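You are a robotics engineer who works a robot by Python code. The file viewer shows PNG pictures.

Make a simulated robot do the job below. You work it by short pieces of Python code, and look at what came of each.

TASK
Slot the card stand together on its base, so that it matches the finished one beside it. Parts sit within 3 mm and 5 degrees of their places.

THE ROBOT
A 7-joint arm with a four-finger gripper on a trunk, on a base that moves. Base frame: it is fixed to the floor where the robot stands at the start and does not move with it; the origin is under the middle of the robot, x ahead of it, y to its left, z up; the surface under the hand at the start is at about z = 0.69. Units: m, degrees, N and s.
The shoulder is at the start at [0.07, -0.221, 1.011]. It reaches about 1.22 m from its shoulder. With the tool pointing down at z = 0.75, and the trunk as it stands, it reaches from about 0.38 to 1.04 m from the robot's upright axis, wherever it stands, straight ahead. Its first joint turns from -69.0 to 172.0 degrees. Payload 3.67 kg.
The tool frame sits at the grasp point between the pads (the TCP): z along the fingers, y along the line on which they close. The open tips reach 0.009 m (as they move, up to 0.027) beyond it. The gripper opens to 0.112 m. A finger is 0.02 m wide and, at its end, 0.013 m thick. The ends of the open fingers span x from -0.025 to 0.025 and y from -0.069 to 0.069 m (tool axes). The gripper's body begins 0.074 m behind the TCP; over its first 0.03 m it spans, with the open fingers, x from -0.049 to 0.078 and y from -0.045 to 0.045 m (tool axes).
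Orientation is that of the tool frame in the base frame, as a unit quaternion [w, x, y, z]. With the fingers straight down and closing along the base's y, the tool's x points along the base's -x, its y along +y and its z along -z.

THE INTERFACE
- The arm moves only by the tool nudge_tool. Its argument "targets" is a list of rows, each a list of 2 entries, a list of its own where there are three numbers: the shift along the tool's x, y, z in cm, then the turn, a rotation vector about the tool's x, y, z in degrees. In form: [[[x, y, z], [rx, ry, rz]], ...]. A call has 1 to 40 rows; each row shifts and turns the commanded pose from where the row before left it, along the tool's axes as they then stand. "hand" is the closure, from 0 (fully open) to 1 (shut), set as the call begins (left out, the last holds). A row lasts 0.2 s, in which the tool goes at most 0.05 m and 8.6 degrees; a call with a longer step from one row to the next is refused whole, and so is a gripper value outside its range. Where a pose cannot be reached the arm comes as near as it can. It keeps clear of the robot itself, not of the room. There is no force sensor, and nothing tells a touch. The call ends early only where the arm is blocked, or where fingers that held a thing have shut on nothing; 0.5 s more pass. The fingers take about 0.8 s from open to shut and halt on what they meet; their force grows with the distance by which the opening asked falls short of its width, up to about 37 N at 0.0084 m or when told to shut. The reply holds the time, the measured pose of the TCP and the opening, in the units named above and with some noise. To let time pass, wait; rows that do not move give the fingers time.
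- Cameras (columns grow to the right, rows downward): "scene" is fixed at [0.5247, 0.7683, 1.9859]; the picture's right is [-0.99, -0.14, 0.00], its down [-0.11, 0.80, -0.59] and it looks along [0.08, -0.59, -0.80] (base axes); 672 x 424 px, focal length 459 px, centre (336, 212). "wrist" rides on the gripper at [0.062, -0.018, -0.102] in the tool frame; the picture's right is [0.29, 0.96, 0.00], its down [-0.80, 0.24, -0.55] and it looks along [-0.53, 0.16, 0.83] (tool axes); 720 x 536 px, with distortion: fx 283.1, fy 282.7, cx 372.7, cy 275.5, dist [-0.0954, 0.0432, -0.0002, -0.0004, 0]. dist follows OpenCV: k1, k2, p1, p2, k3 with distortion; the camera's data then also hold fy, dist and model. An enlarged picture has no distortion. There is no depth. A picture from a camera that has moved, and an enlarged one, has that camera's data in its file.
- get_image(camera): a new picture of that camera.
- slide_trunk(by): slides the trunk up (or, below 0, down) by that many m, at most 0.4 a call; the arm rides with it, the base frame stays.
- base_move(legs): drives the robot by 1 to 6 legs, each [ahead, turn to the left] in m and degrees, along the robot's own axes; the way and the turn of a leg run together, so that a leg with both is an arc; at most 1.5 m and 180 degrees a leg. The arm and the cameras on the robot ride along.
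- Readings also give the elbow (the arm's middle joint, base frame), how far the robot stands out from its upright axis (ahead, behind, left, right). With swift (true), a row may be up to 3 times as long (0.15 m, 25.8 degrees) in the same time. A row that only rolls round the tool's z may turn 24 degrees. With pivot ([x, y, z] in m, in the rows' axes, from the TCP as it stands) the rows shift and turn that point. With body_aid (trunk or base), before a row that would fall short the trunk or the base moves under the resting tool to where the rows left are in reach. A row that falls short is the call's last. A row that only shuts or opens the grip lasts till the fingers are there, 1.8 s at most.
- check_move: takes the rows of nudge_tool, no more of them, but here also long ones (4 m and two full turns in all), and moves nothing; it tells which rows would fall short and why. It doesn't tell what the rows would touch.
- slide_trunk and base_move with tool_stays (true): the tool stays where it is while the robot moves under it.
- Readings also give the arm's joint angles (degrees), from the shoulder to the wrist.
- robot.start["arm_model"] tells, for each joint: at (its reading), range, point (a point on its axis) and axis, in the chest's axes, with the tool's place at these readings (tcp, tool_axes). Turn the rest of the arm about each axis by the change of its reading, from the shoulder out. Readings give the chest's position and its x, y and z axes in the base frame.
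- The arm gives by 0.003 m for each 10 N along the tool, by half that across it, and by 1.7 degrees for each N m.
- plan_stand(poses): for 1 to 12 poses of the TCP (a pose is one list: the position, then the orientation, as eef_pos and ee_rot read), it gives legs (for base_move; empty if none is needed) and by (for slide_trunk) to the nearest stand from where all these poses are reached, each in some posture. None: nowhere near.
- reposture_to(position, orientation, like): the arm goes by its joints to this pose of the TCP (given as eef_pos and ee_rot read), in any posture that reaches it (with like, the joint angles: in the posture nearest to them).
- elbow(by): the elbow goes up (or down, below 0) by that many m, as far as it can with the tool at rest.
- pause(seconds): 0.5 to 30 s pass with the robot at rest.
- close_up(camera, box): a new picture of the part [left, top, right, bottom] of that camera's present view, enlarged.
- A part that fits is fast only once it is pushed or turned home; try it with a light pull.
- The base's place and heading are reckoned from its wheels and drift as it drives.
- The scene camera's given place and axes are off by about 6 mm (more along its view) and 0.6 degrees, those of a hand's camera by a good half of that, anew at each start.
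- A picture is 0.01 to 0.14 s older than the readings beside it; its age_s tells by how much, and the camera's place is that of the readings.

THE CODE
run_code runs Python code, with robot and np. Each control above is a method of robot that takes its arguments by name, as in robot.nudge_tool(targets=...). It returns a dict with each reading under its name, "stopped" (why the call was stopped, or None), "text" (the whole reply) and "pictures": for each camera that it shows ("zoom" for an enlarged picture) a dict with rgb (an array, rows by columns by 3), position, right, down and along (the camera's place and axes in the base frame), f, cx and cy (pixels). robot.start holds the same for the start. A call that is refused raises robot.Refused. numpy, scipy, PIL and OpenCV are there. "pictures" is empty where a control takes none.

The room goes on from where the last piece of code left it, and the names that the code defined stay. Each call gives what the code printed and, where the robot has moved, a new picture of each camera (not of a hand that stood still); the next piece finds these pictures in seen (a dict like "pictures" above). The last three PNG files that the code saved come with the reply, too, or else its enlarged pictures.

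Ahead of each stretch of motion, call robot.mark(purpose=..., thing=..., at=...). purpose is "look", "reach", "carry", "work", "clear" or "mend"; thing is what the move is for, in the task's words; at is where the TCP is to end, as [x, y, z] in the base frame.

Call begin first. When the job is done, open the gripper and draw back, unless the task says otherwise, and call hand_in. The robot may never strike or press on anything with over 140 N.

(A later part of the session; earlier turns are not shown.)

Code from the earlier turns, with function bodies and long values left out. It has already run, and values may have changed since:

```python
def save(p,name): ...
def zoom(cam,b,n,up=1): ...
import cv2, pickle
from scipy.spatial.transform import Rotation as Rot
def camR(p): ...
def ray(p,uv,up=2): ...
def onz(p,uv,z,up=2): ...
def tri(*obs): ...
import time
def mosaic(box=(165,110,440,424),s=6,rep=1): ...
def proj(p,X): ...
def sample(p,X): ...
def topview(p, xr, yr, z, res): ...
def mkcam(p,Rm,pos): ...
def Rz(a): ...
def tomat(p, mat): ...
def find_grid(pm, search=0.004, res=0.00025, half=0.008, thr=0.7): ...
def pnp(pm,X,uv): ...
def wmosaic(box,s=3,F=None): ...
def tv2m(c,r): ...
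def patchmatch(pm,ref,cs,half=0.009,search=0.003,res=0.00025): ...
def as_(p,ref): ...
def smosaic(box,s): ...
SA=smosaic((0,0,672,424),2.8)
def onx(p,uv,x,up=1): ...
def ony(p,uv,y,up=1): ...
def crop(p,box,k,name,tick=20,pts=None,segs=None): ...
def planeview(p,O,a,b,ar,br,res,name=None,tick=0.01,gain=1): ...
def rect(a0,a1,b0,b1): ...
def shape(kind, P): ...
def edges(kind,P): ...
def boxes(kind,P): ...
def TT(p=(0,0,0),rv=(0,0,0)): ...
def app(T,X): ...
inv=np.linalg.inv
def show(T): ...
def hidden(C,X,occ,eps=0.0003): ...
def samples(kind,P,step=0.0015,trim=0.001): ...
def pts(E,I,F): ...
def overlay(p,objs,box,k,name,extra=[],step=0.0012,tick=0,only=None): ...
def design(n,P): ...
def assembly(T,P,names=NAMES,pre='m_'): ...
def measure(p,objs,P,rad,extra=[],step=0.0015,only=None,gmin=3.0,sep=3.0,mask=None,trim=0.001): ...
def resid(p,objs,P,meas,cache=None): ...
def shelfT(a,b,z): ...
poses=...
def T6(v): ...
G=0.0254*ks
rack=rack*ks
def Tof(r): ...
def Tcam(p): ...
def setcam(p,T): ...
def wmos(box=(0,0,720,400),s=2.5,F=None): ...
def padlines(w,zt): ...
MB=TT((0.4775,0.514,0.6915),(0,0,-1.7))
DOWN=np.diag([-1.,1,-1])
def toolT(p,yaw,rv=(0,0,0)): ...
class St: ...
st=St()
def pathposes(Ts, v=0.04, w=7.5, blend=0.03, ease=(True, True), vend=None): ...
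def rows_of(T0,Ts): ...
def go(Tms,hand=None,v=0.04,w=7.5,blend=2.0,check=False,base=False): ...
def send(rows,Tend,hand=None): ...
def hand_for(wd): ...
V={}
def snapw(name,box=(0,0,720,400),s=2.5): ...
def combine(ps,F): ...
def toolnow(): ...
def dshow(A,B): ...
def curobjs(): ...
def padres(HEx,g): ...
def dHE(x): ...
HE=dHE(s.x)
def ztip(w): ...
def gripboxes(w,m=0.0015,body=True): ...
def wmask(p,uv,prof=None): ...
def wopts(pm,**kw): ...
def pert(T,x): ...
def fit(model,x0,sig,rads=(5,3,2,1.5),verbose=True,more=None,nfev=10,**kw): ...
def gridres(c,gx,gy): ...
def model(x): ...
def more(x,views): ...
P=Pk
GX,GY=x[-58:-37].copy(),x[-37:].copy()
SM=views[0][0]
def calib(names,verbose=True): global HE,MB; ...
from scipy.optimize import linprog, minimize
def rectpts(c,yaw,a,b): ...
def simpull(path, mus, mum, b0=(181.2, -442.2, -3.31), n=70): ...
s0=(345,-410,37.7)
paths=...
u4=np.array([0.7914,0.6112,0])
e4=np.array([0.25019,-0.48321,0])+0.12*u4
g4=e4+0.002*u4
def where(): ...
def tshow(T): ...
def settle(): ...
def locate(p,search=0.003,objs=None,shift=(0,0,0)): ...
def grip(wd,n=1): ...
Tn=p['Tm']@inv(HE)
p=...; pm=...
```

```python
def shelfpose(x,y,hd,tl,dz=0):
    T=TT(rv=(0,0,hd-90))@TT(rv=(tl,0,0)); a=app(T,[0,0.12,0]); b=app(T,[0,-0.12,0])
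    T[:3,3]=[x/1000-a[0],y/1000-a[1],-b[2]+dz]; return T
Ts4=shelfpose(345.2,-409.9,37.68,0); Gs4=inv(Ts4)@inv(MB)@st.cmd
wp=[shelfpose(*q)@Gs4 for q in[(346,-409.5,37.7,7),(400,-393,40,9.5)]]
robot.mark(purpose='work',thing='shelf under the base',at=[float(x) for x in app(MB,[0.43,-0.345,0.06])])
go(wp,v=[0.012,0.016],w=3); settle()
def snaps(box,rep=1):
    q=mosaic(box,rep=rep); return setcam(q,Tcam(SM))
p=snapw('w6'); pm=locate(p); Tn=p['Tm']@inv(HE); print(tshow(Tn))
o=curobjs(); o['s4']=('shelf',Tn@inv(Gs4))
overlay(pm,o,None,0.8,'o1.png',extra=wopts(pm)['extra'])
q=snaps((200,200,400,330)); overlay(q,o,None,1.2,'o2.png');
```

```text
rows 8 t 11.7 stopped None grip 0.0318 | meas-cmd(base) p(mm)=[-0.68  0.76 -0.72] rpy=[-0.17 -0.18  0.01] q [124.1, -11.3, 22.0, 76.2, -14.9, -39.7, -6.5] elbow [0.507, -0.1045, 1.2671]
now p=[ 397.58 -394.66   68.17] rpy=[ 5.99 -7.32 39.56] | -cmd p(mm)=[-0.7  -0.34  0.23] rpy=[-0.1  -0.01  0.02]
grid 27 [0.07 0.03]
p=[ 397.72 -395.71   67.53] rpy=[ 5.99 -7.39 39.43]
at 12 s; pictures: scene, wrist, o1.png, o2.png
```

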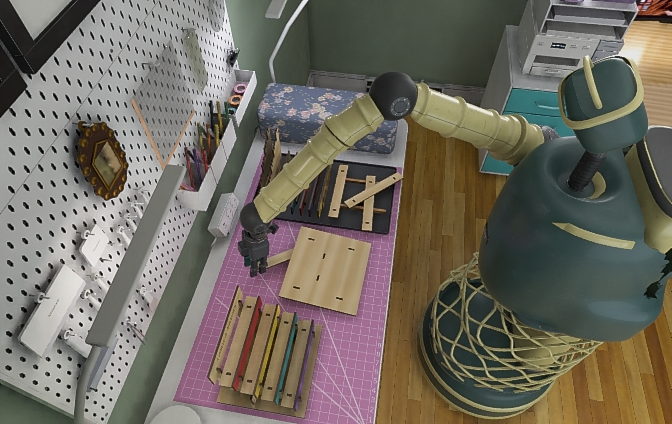

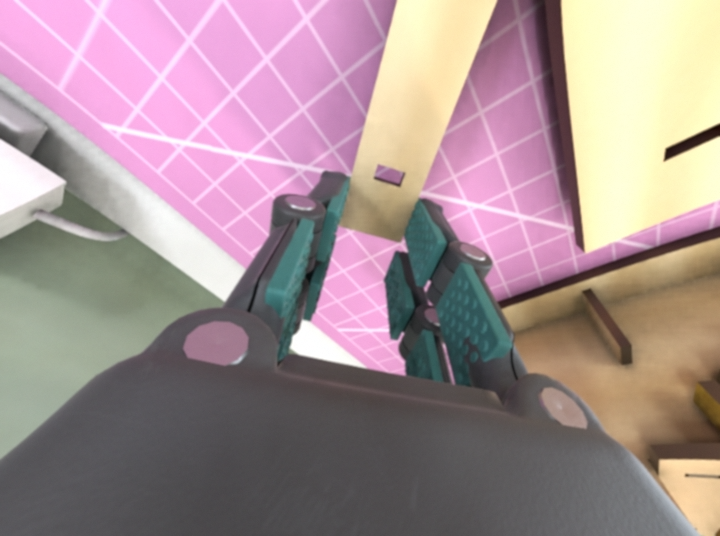

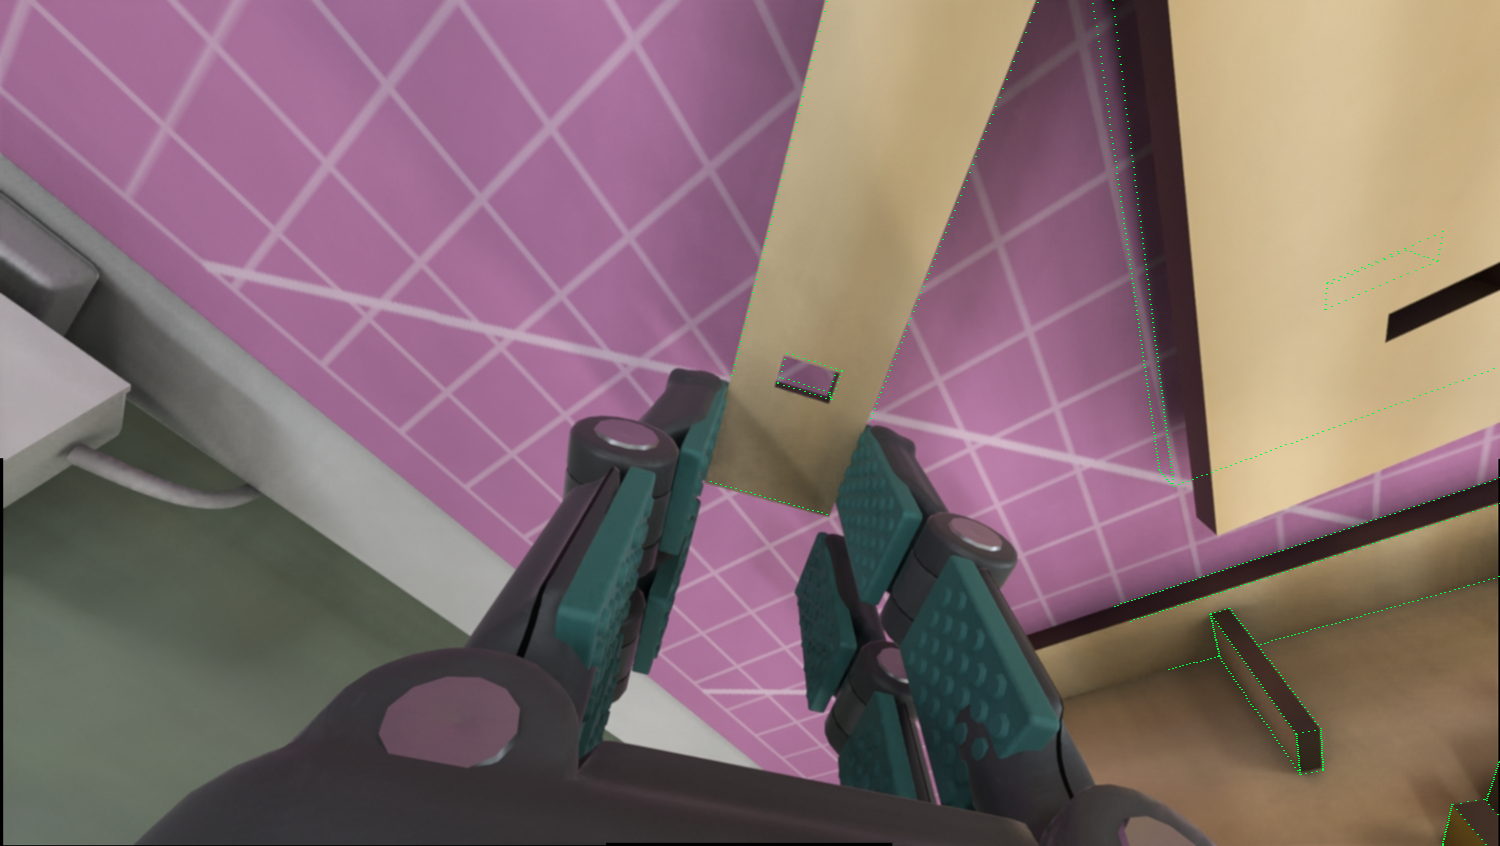

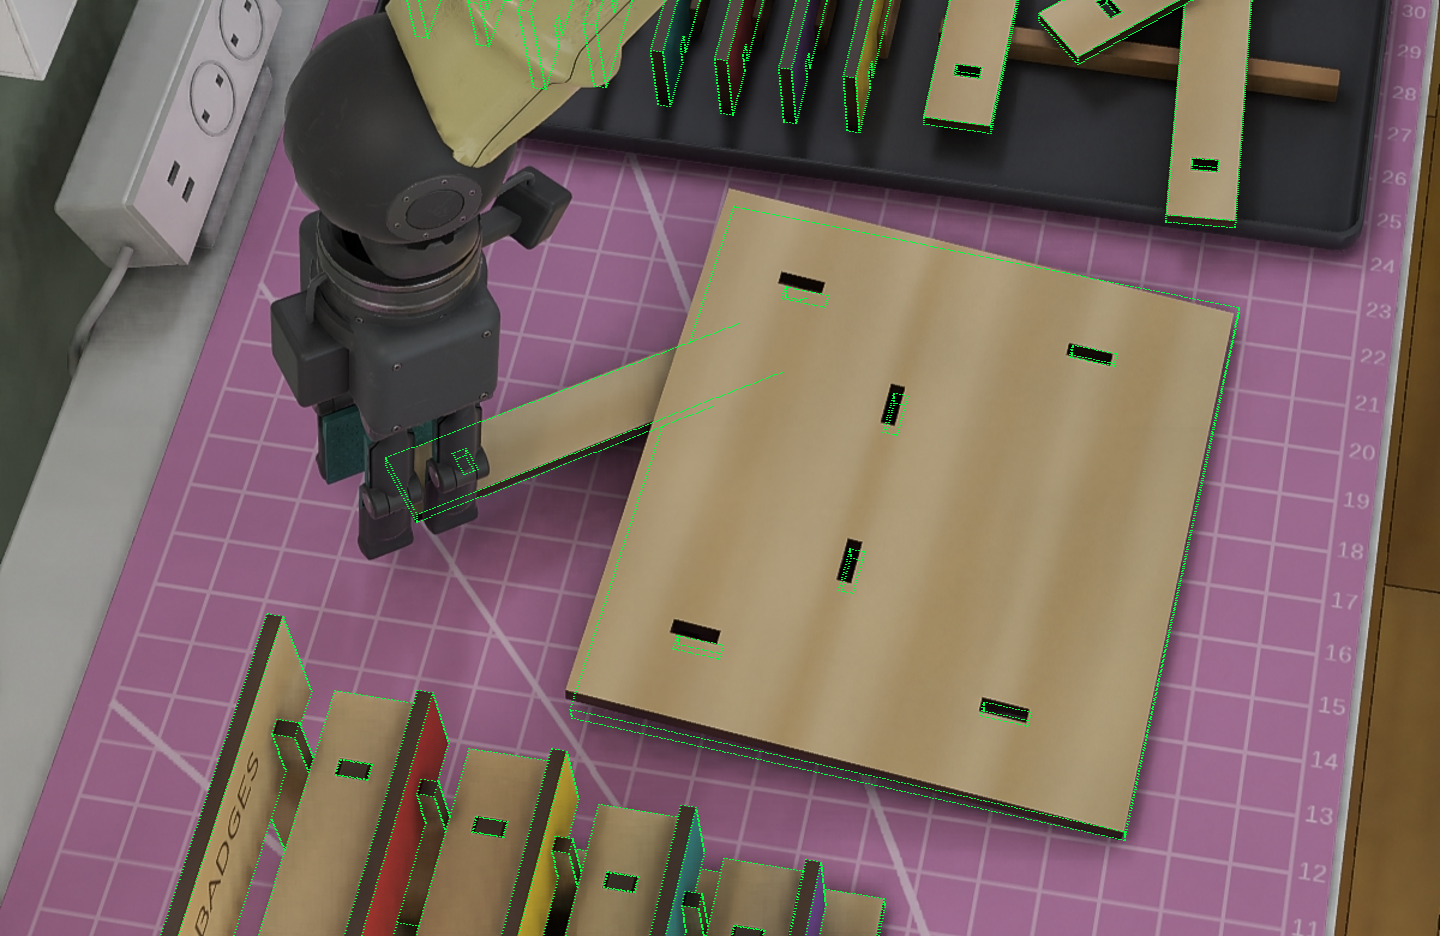

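```python
print(st.r['text'])
wp=[shelfpose(*q)@Gs4 for q in[(440,-372,55,10),(430,-352,76,6),(408,-350,88,2.5,0.001),(400,-350,90,0,0.002)]]
go(wp,v=[0.016,0.014,0.012,0.006],w=4.5,check=True)
go(wp,v=[0.016,0.014,0.012,0.006],w=4.5); settle()
p=snapw('w7'); pm=locate(p); Tn=p['Tm']@inv(HE); print(tshow(Tn))
o=curobjs(); o['s4']=('shelf',Tn@inv(Gs4)); o['base']=('base',T6([181.2,-442.2,9,0,0,-3.31]))
overlay(pm,o,None,0.8,'o1.png',extra=wopts(pm)['extra'])
q=snaps((200,200,400,330)); overlay(q,o,None,1.2,'o2.png'); print(st.r['text'])
```

```text
t: 11.7
eef_pos: [0.8701, 0.1136, 0.7598]
ee_rot: [0.079, -0.325, 0.942, 0.025]
grip_width: 0.0318
joint angles: [124.1, -11.3, 22.0, 76.2, -14.9, -39.7, -6.5]
elbow: [0.507, -0.1045, 1.2671]
joints allow a turn about the tool's z of: [50.0, -190.0]
trunk travel left (down, up): [-0.459, 0.381]
robot x, y, heading: [0.0025, -0.0035, 0.0]
stands out: [0.911, 0.28, 0.3, 0.3]
chest position: [0.0011, 0.0009, 1.0099]
chest axes: [[1.0, -0.0001, -0.0005], [0.0001, 1.0, 0.0001], [0.0005, -0.0001, 1.0]]
15 every row is in reach
rows 15 t 15.1 stopped None grip 0.0318 | meas-cmd(base) p(mm)=[-1.31  0.91 -0.25] rpy=[0.27 0.06 0.1 ] q [114.0, -12.0, 30.3, 63.1, -27.7, -55.8, -48.2] elbow [0.543, -0.0944, 1.1874]
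now p=[ 398.06 -348.43   29.7 ] rpy=[ 0.16  0.02 90.08] | -cmd p(mm)=[-1.85 -0.92 -0.59] rpy=[0.16 0.02 0.16]
grid 27 [0.1  0.11]
p=[ 398.38 -348.1    29.58] rpy=[ 0.15  0.19 89.99]
t: 15.1
eef_pos: [0.8726, 0.1605, 0.7226]
ee_rot: [0.001, -0.696, 0.719, 0.002]
grip_width: 0.0318
joint angles: [114.0, -12.0, 30.3, 63.1, -27.7, -55.8, -48.2]
elbow: [0.543, -0.0944, 1.1874]
joints allow a turn about the tool's z of: [80.0, -140.0]
trunk travel left (down, up): [-0.459, 0.381]
robot x, y, heading: [0.0025, -0.0035, 0.0]
stands out: [0.941, 0.28, 0.3, 0.301]
chest position: [0.0007, 0.0009, 1.0099]
chest axes: [[1.0, 0.0, -0.0001], [0.0, 1.0, 0.0001], [0.0001, -0.0001, 1.0]]
at 15 s; pictures: scene, wrist, o1.png, o2.png
```

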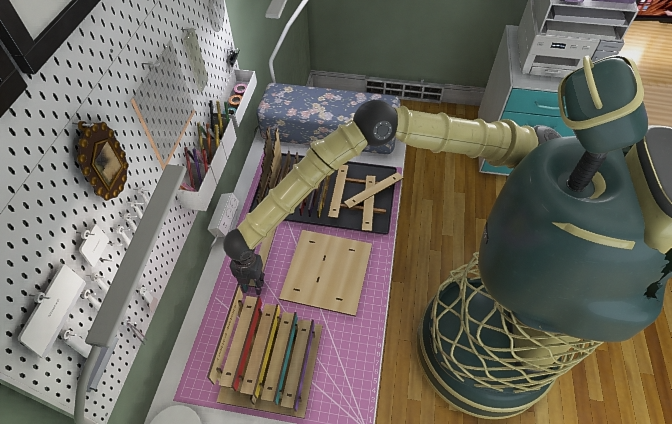

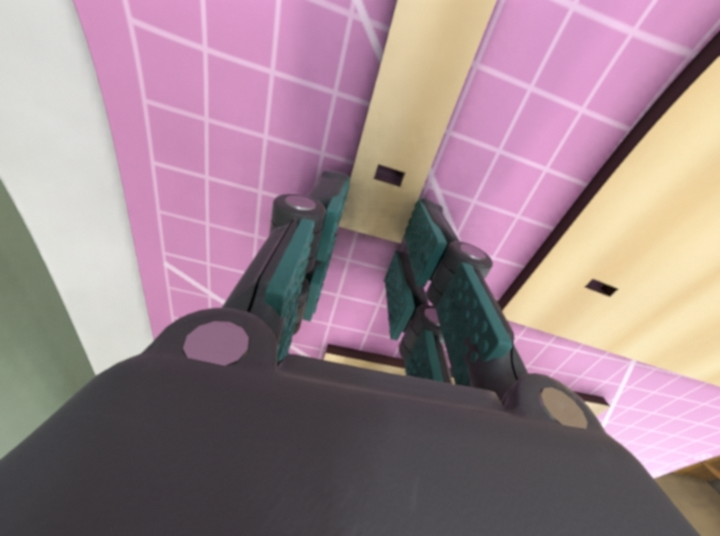

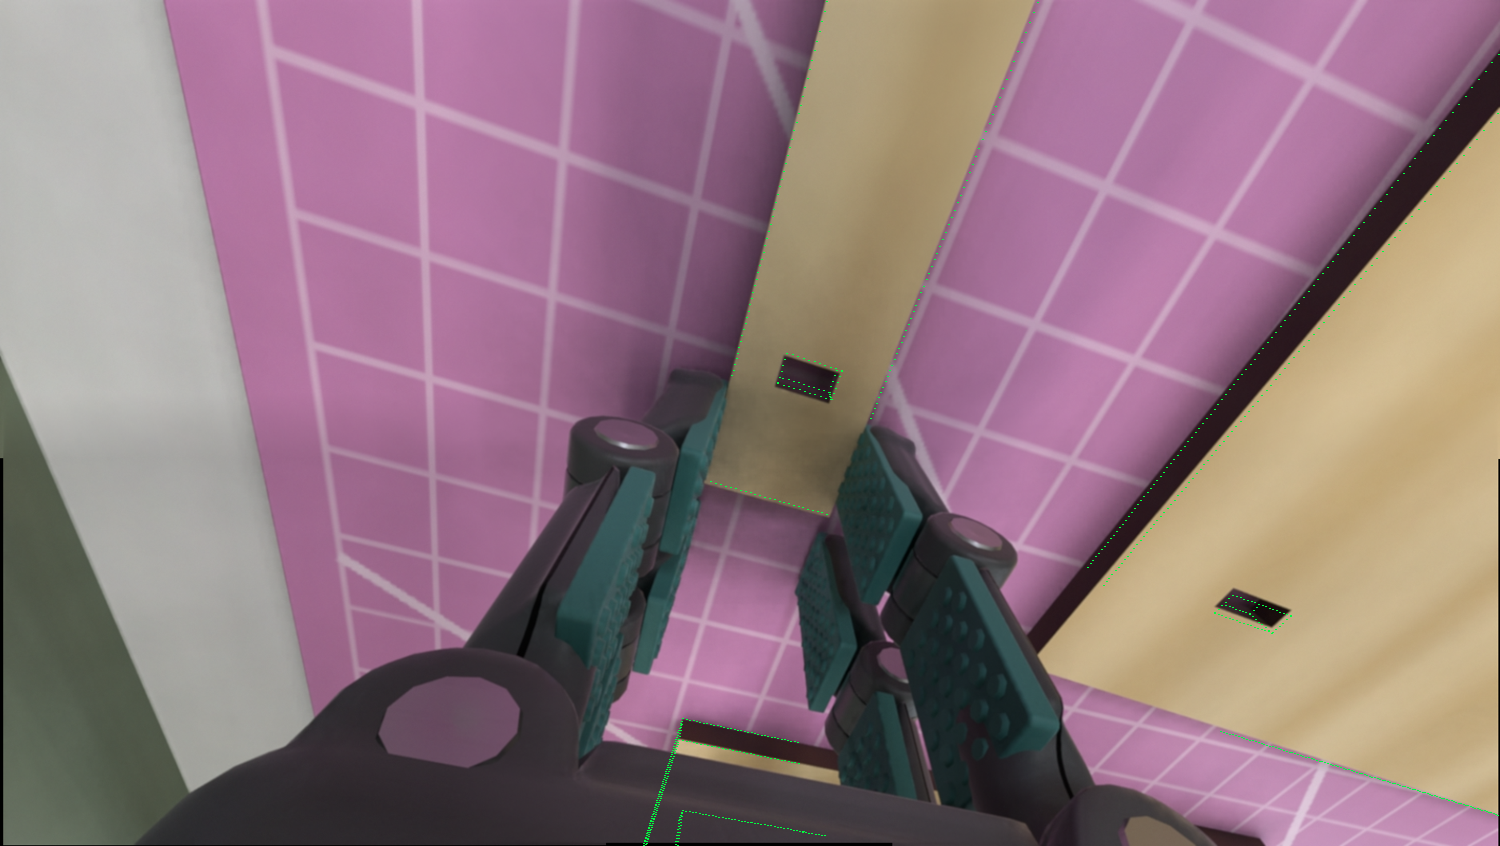

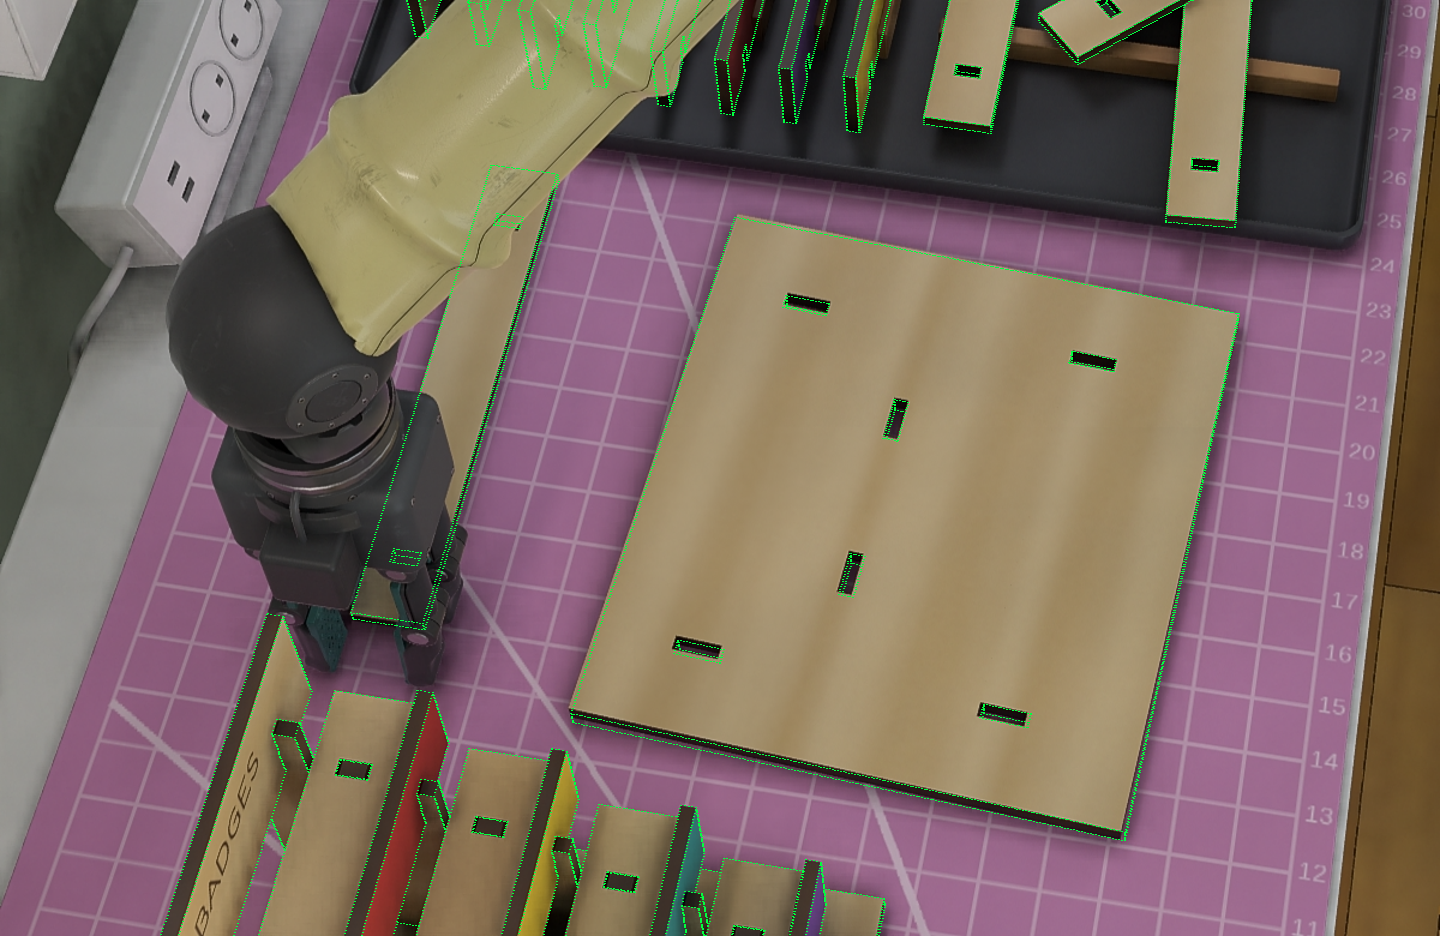

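```python
wt=setcam(V['w7'],HE)
planeview(wt,[0.025,0,0],[0,1,0],[0,0,-1],(-0.06,0.06),(-0.035,0.08),0.00013,'o1.png',tick=0.005,gain=1.6)
def chk(Tms):
    rows=rows_of(st.cmd,[MB@T for T in Tms]); print(robot.check_move(targets=rows)['text'])
chk([toolT((0.37,-0.5,0.14),90),toolT((0.373,-0.76,0.14),90),toolT((0.373,-0.76,0.056),90),toolT((0.373,-0.76,0.14),90),toolT((0.2,-0.443,0.12),87),toolT((0.2,-0.443,0.05),87),toolT((0.3,-0.6,0.2),90),toolT((0.466,-0.768,0.2),90),toolT((0.466,-0.768,0.1),90),toolT((0.466,-0.768,0.18),90),toolT((0.2,-0.5,0.2),177),toolT((0.19,-0.35,0.1),177)])
SAm=setcam(SA,Tcam(SM))
a=onx(SAm,(510,578),0.588); print(a); b=ony(SAm,(572,588),a[1]); print(b, onx(SAm,(556,536),b[0]), onx(SAm,(661,385),b[0]), onx(SAm,(648,335),b[0]))
a=onx(SM,(112,588),0.588); print(a); b=ony(SM,(247,605),a[1]); print(b, ony(SM,(198,491),a[1]+0.005))
a=onx(SAm,(656,195),0.588); print('tape tray',a,ony(SAm,(714,200),a[1]), onz(SAm,(660,322),a[2],1))
```

```text
every row is in reach
[ 0.588  -0.4326  0.2706]
[ 0.5237 -0.4326  0.2681] [ 0.5237 -0.4395  0.3424] [ 0.5237 -0.7287  0.2605] [ 0.5237 -0.7277  0.337 ]
[ 0.588  -0.4357  0.2592]
[ 0.5211 -0.4357  0.2606] [ 0.5196 -0.4307  0.3524]
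tape tray [ 0.588  -0.9648  0.3365] [ 0.5158 -0.9648  0.3381] [ 0.5172 -0.7503  0.3365]
at 15 s; pictures: scene, wrist, o1.png
```

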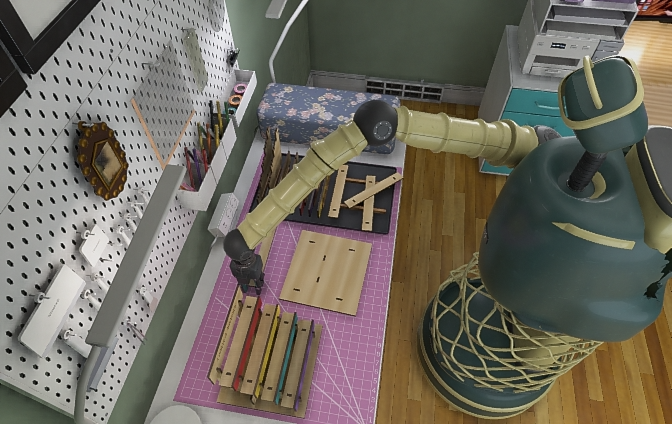

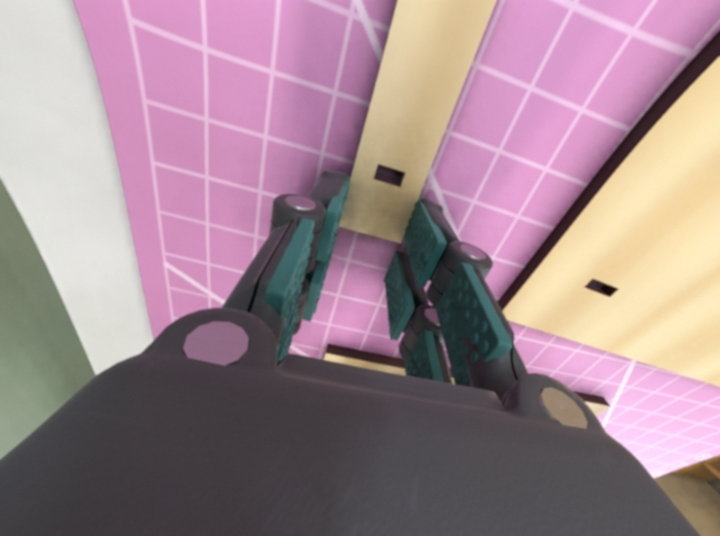

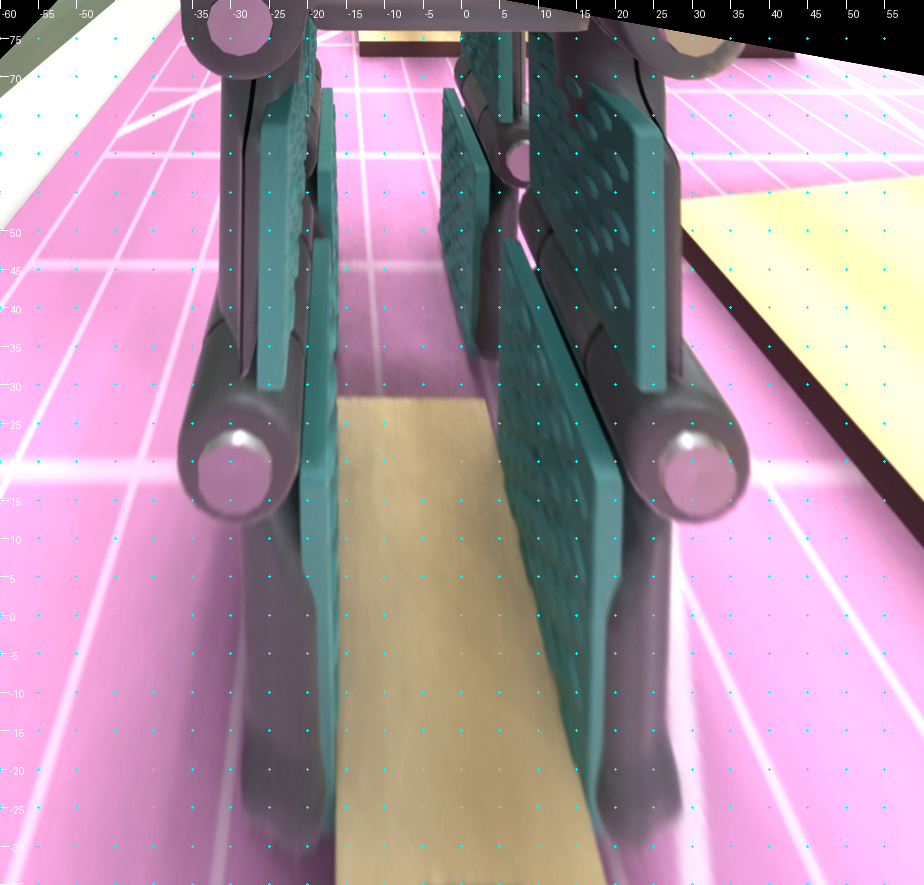

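```python
def mark(purpose,thing,pm): robot.mark(purpose=purpose,thing=thing,at=[round(float(x),4) for x in app(MB,np.array(pm,float))])
def release_go(wd,Tms,**kw):
    Ts=pathposes([st.cmd]+[MB@T for T in Tms],kw.get('v',0.03),kw.get('w',7.5),kw.get('blend',2.0))
    return send([[[0,0,0],[0,0,0]]]+rows_of(st.cmd,Ts),Ts[-1],hand_for(wd))
mark('clear','shelf',(0.398,-0.37,0.07))
grip(0.040)
go([toolT((0.3995,-0.349,0.05),90),toolT((0.397,-0.38,0.075),90)],v=0.025)
mark('reach','brace',(0.373,-0.76,0.056))
go([toolT((0.375,-0.58,0.135),90),toolT((0.373,-0.745,0.13),90),toolT((0.373,-0.7597,0.105),90)],hand=hand_for(0.016),v=[0.045,0.04,0.015]); settle()
poses['s4']=('shelf',np.array([398.6,-470.3,0,0,0,0.])); poses['base']=('base',np.array([181.2,-443,9,0,0,-3.4]))
def gripboxes(w,m=0.001,body=True):
    zt=ztip(w); B=[]
    for s in(-1,1):
        for y0,y1,z0,z1 in((w/2-0.0003,w/2+0.014+m,zt-0.04,zt+m),(w/2+0.001,w/2+0.022+m,zt-0.056,zt-0.038),(min(w/2+0.005,0.021),max(w/2+0.02,0.037),-0.076,zt-0.055)):
            B.append([(-0.026-m,min(s*y0,s*y1),z0),(0.026+m,max(s*y0,s*y1),z1)])
    if body: B+=[[(-0.036,-0.048,-0.16),(0.036,0.048,-0.068)],[(-0.055,-0.025,-0.135),(-0.03,0.025,-0.072)],[(-0.048,-0.048,-0.27),(0.048,0.048,-0.15)],[(0.03,-0.04,-0.15),(0.095,0.005,-0.092)]]
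    return np.array(B)
def camfit(p,o,rads=(10,5,2.5),only=None,pm=None,usegrid=True):
    if pm is None: pm=setcam(p,inv(MB)@p['tool']@HE)
    T0=Tcam(pm)
    def model(x):
        c=setcam(pm,pert(T0,x)); return P,[(c,o,wopts(c,sep=5,only=only))]
    x,sd=fit(model,np.zeros(6),[1.5]*3+[0.15]*3,rads=rads[:2],verbose=False)
    c=model(x)[1][0][0]; pm['grid']=find_grid(c,search=0.002,half=0.005,thr=0.75) if usegrid else ([],[]); T0=Tcam(c)
    x,sd=fit(model,np.zeros(6),[1.5]*3+[0.15]*3,rads=rads[1:],more=lambda x,v:gridres(v[0][0],GX,GY))
    c=model(x)[1][0][0]; p['Tm']=Tcam(c); p['grid']=pm['grid']; print('grid',len(pm['grid'][0]),'tool',tshow(p['Tm']@inv(HE)),'sd',sd.round(2)); return c
p=snapw('w8'); o=curobjs(); pm=camfit(p,o,only=['s1','s2','s3','yellow','purple','red','teal','brace','sign','sideA','sideB'])
overlay(pm,o,None,1,'o1.png',extra=wopts(pm)['extra'])
zoom('scene',[180,60,400,230],'g1',2);
```

```text
rows 1 t 15.6 stopped None grip 0.0402 | meas-cmd(base) p(mm)=[-1.11  0.91 -0.65] rpy=[0.11 0.06 0.1 ] q [114.0, -12.1, 30.2, 63.0, -27.7, -55.9, -48.2] elbow [0.543, -0.0944, 1.1874]
rows 5 t 17.1 stopped None grip 0.0402 | meas-cmd(base) p(mm)=[-1.88  0.03 -0.37] rpy=[0.11 0.06 0.02] q [118.4, -8.4, 31.6, 67.7, -28.5, -56.7, -48.6] elbow [0.5383, -0.1279, 1.2299]
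rows 13 t 20.1 stopped None grip 0.0161 | meas-cmd(base) p(mm)=[-0.22  0.72 -0.05] rpy=[0.27 0.06 0.02] q [130.2, 20.1, 19.7, 89.4, -37.0, -50.4, -64.5] elbow [0.4684, -0.3885, 1.3006]
now p=[ 371.72 -761.03  103.93] rpy=[ 0.22  0.21 90.02] | -cmd p(mm)=[-1.33 -1.28 -1.07] rpy=[0.23 0.2  0.02]
fit n [2319] mad [0.26]
grid 0 tool p=[ 371.13 -760.32  103.97] rpy=[ 0.2   0.19 89.98] sd [0.02 0.02 0.01 0.01 0.   0.  ]
g1 {'f': 1145.4, 'cx': 450.7, 'cy': 379.1, 'rgb': (424, 672, 3)}
at 20 s; pictures: scene, wrist, o1.png, g1.png
```

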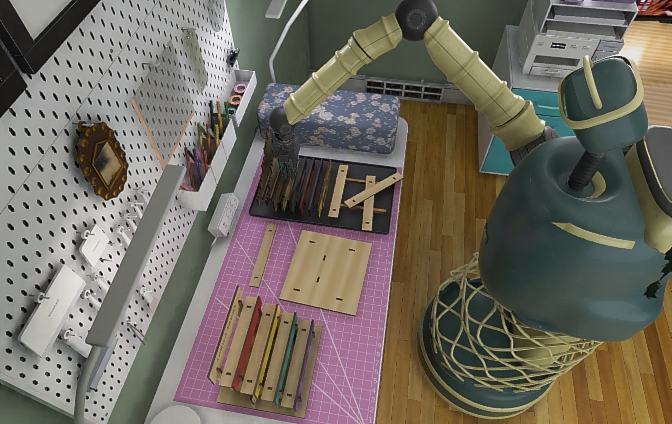

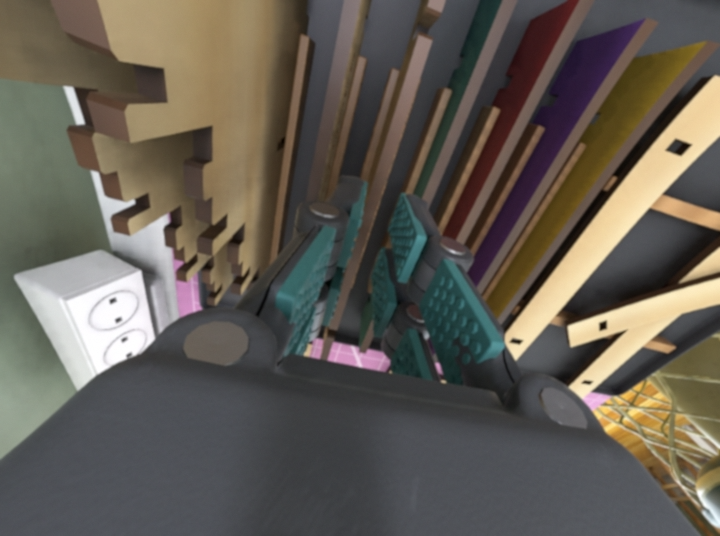

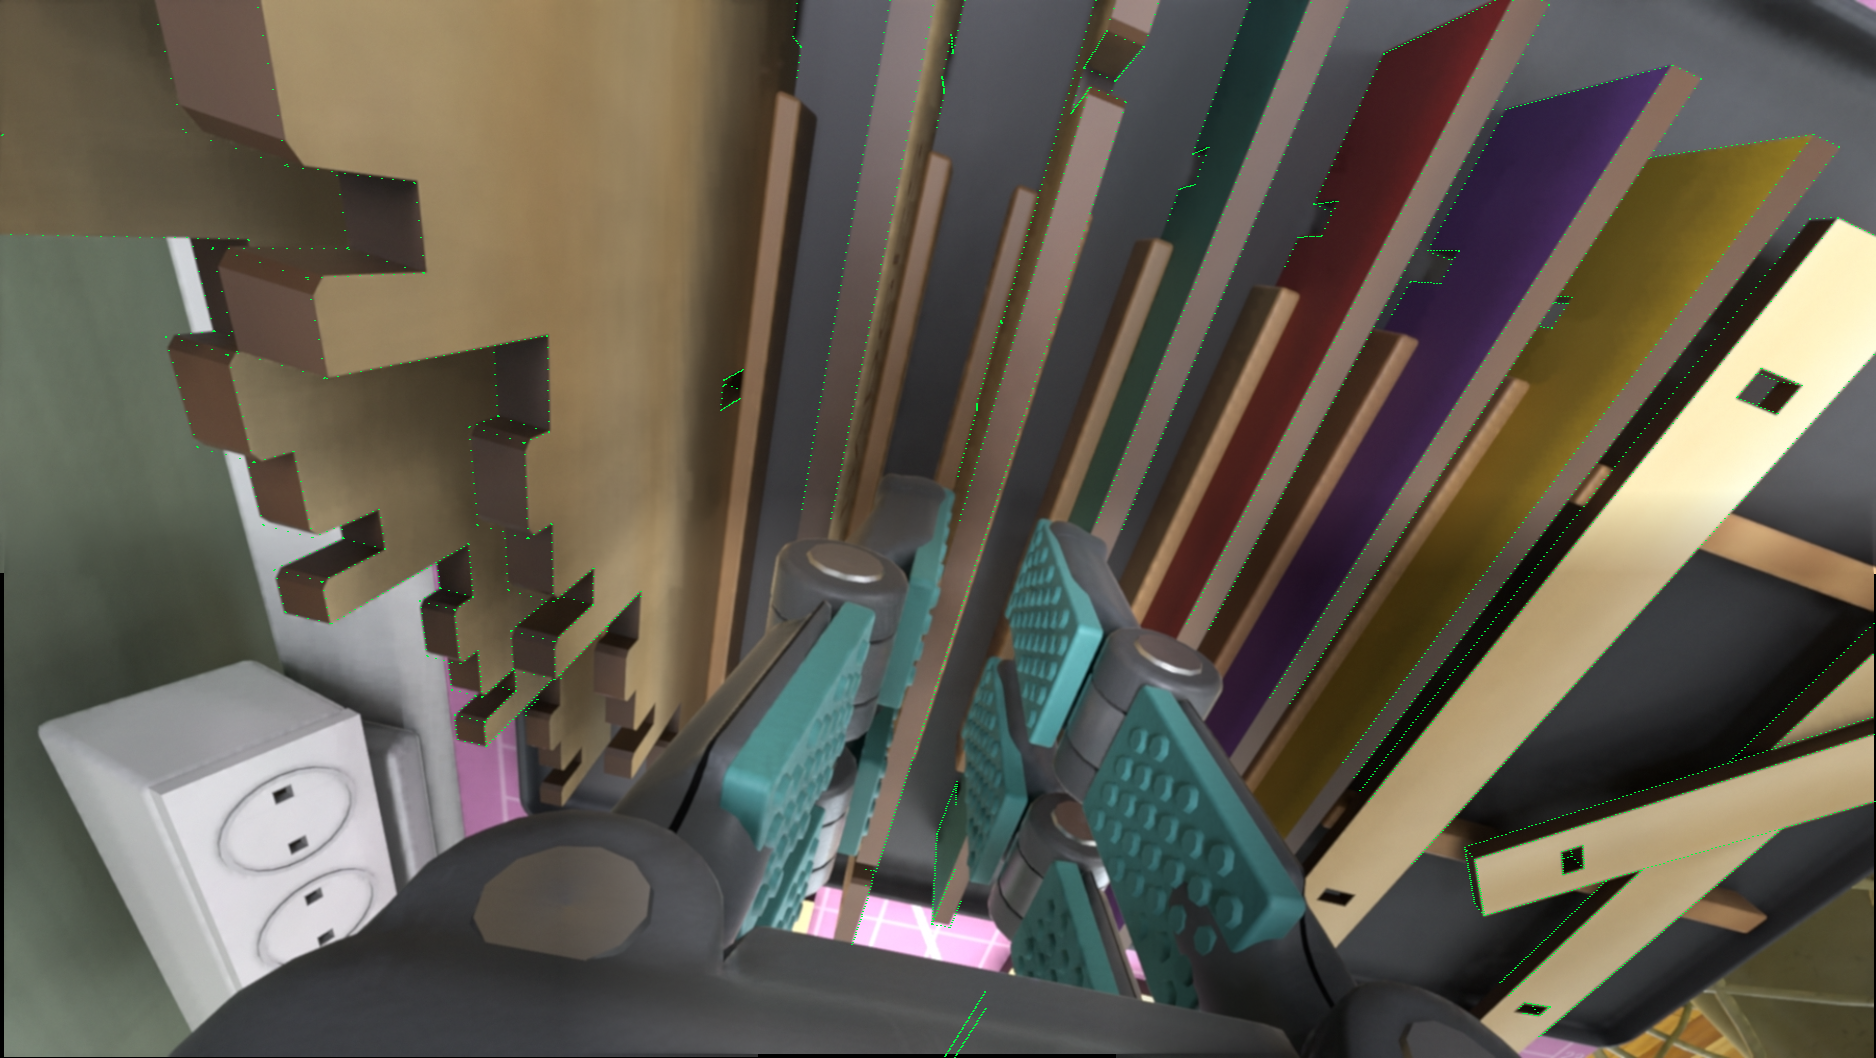

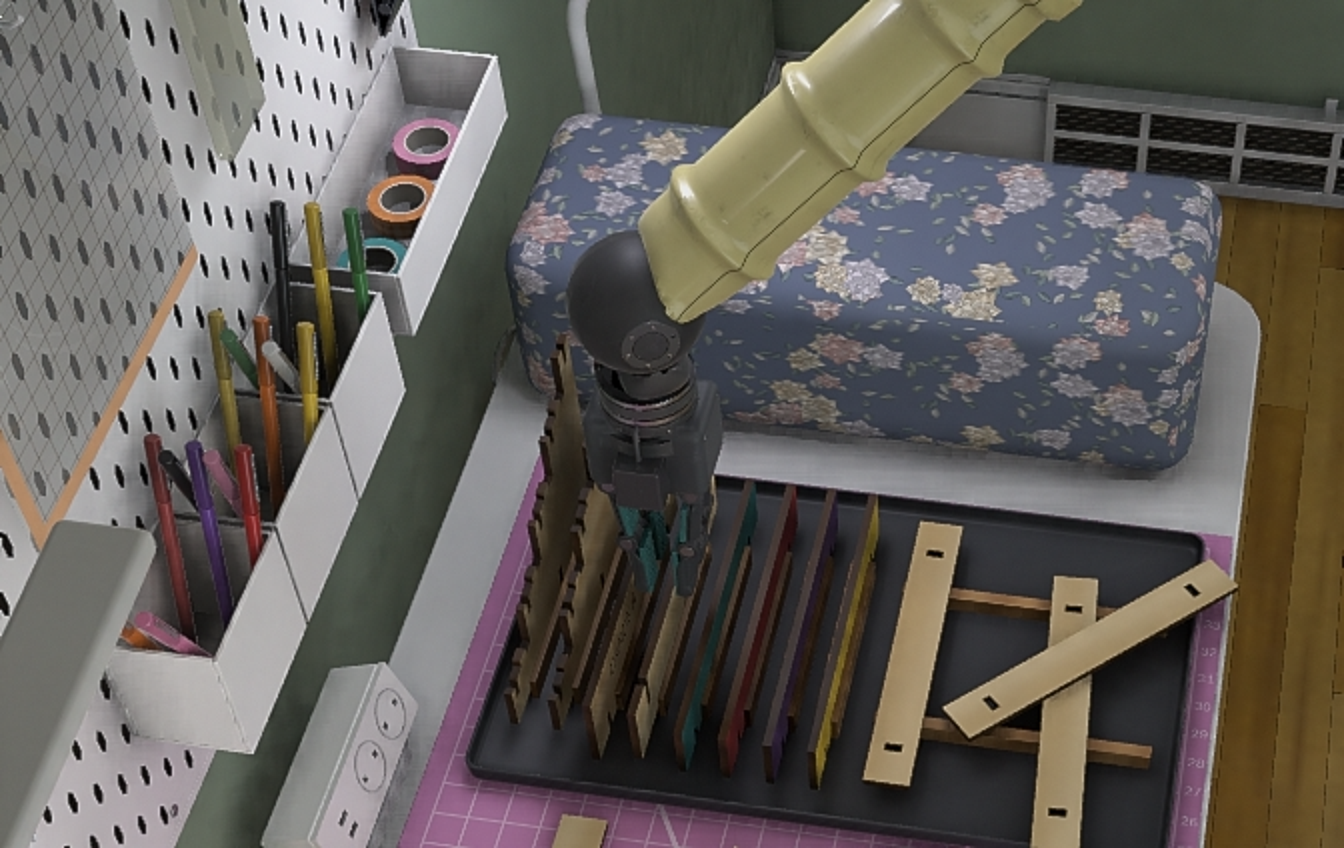

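```python
def corr(Tgoal,Tact):
    # command (mat frame) that should bring the actual pose to Tgoal, given the present offset
    C=inv(MB)@st.cmd; T=np.eye(4)
    T[:3,:3]=C[:3,:3]@Tact[:3,:3].T@Tgoal[:3,:3]; T[:3,3]=Tgoal[:3,3]+C[:3,3]-Tact[:3,3]; return T
def act(n): return V[n]['Tm']@inv(HE)
for n,xx in dict(yellow=248.9,purple=279.9,red=310.9,teal=341.9,brace=372.9,sign=403.9,sideA=434.9,sideB=465.9).items():
    poses[n]=(poses[n][0],np.array([xx,-759.8,12.6 if n in('brace','sideA','sideB') else 4.15,0,0,-90 if n[:4]=='side' else 0]))
RK=['s1','s2','s3','yellow','purple','red','teal','brace','sign','sideA','sideB']
pm=camfit(V['w8'],curobjs(),only=RK)
Ta=act('w8')
go([corr(toolT((0.3729,-0.7598,0.09),90),Ta),corr(toolT((0.3729,-0.7598,0.058),90),Ta)],v=0.014); settle()
p=snapw('w9'); o=curobjs(); pm=camfit(p,o,only=RK)
overlay(pm,o,None,0.8,'o1.png',extra=wopts(pm)['extra']);
```

```text
fit n [2324] mad [0.23]
grid 0 tool p=[ 371.19 -760.24  103.99] rpy=[ 0.2   0.19 90.02] sd [0.02 0.01 0.01 0.01 0.   0.  ]
rows 6 t 21.5 stopped None grip 0.0161 | meas-cmd(base) p(mm)=[0.17 0.26 0.44] rpy=[-0.09  0.33  0.28] q [127.0, 19.0, 18.9, 88.9, -37.7, -47.2, -63.8] elbow [0.4874, -0.3818, 1.281]
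now p=[ 373.81 -760.16   59.29] rpy=[-0.45  0.13 90.1 ] | -cmd p(mm)=[-0.93 -0.87  0.28] rpy=[-0.24  0.33  0.12]
fit n [1498] mad [0.26]
grid 0 tool p=[ 373.  -759.2   60.2] rpy=[-0.33  0.17 90.05] sd [0.01 0.02 0.01 0.01 0.   0.  ]
at 22 s; pictures: scene, wrist, o1.png
```

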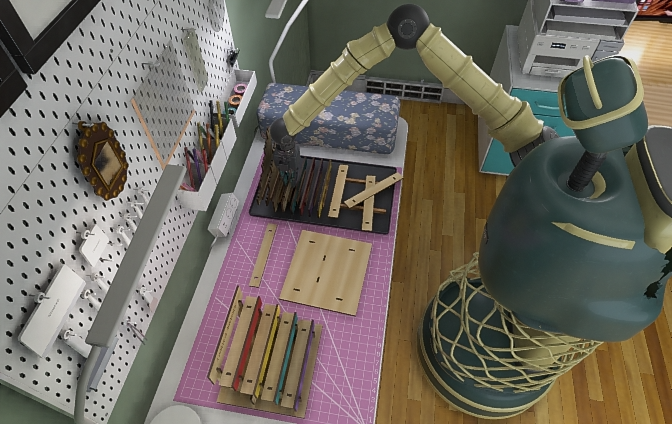

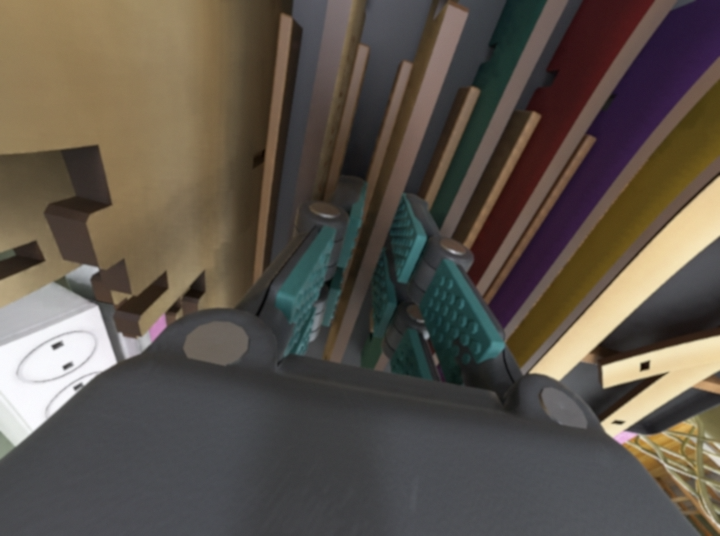

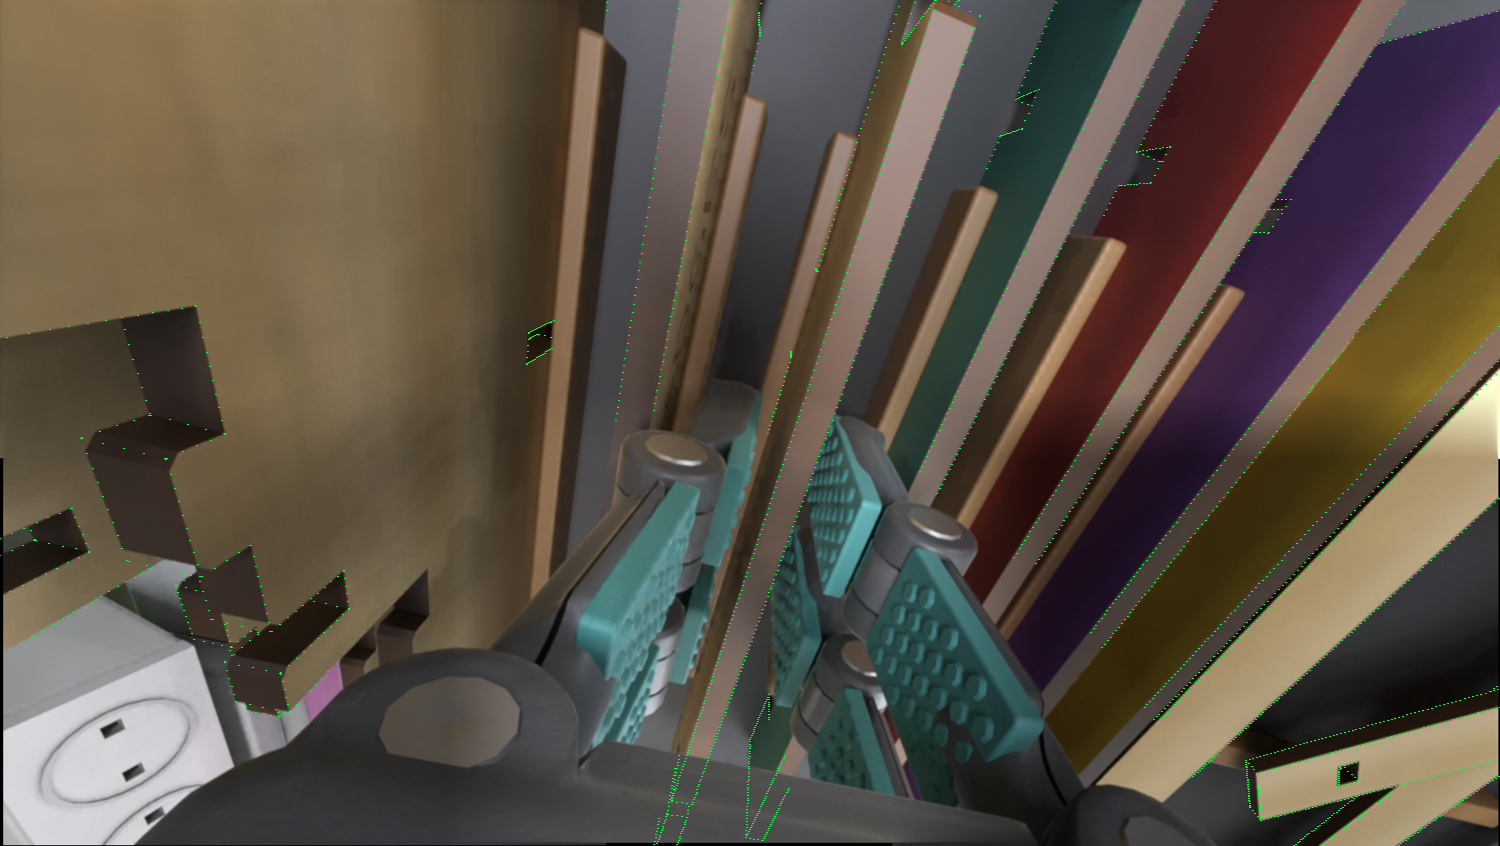

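```python
grip(None); settle()
def sopts(Ttool,w,**kw):
    ex=[(rack,np.eye(4)),(gripboxes(w,0.002),Ttool)]
    # forearm as a box from the wrist to the elbow
    a=app(Ttool,[0,0,-0.2215]); b=app(inv(MB),st.r['elbow']); d=b-a; L=np.linalg.norm(d); T=np.eye(4)
    T[:3,:3]=Rot.align_vectors([d/L],[[0,0,1]])[0].as_matrix(); T[:3,3]=a
    ex.append((np.array([[(-0.055,-0.055,0),(0.055,0.055,L+0.05)]]),T))
    return dict(extra=ex,**kw)
def fitflat(q,o,n,Ttool,w,rads=(5,2.5,1.5)):
    T0=o[n][1]
    def model(x):
        o2=dict(o); o2[n]=(o[n][0],pert(T0,[x[0],x[1],0,0,0,x[2]])); return P,[(q,o2,sopts(Ttool,w,only=[n]))]
    x,sd=fit(model,np.zeros(3),[3,3,1],rads=rads); T=model(x)[1][0][1][n][1]
    poses[n]=(poses[n][0],np.r_[T[:3,3]*1000,0,0,np.degrees(np.arctan2(T[1,0],T[0,0]))]); print(n,poses[n][1].round(2)); return T
q=snaps((240,215,385,325),rep=2)
Tb=fitflat(q,curobjs(),'base',act('w9'),0.006); fitflat(q,curobjs(),'s4',act('w9'),0.006)
def heldfit(p,o,n,Gh,sig=(0.3,1,0.5,1,0.15,0.3),rads=(8,4,2.5)):
    # part pose in the tool frame from the wrist picture alone
    c=setcam(p,HE); kd=o[n][0]
    def model(x): return P,[(c,{n:(kd,pert(Gh,x))},dict(extra=[(gripboxes(max(p['grip'],0.0062),body=False),np.eye(4))]+([(rack,HE@inv(p['Tm']))] if 'Tm' in p else []),mask=wmask,sep=5,trim=0.0018))]
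    x,sd=fit(model,np.zeros(6),sig,rads=rads); print('held d',x.round(2),'sd',sd.round(2)); return pert(Gh,x)
p=snapw('w10'); o=curobjs(); pm=camfit(p,o,only=[k for k in RK if k!='brace'])
Gh=inv(act('w10'))@o['brace'][1]; Gh=heldfit(p,o,'brace',Gh); print(show(Gh))
o['brace']=('brace',act('w10')@Gh)
overlay(pm,o,(600,0,1400,1000),1.3,'o1.png',extra=wopts(pm)['extra']);
```

```text
rows 1 t 22.1 stopped None grip 0.006 | meas-cmd(base) p(mm)=[ 0.17 -0.14  0.34] rpy=[0.07 0.01 0.12] q [127.1, 19.1, 18.8, 89.1, -37.8, -46.8, -63.7] elbow [0.4854, -0.3832, 1.2806]
now p=[ 373.76 -760.12   60.69] rpy=[-0.26 -0.18 90.03] | -cmd p(mm)=[-0.98 -0.83  1.68] rpy=[-0.06  0.01  0.05]
fit n [813] mad [0.04]
base [ 181.6  -443.21    9.      0.      0.     -3.85]
fit n [322] mad [0.06]
s4 [ 398.69 -469.77    0.      0.      0.      0.16]
fit n [1197] mad [0.29]
grid 0 tool p=[ 372.87 -759.43   59.71] rpy=[-0.23 -0.21 90.06] sd [0.01 0.02 0.01 0.01 0.   0.  ]
fit n [126] mad [0.16]
held d [ 0.12 -0.39 -1.45  0.22  0.18 -0.08] sd [0.1  0.06 0.28 0.05 0.14 0.04]
p(mm)=[ 0.3  -0.24 45.66] rpy=[-179.95    0.02  -90.02]
at 22 s; pictures: scene, wrist, o1.png
```

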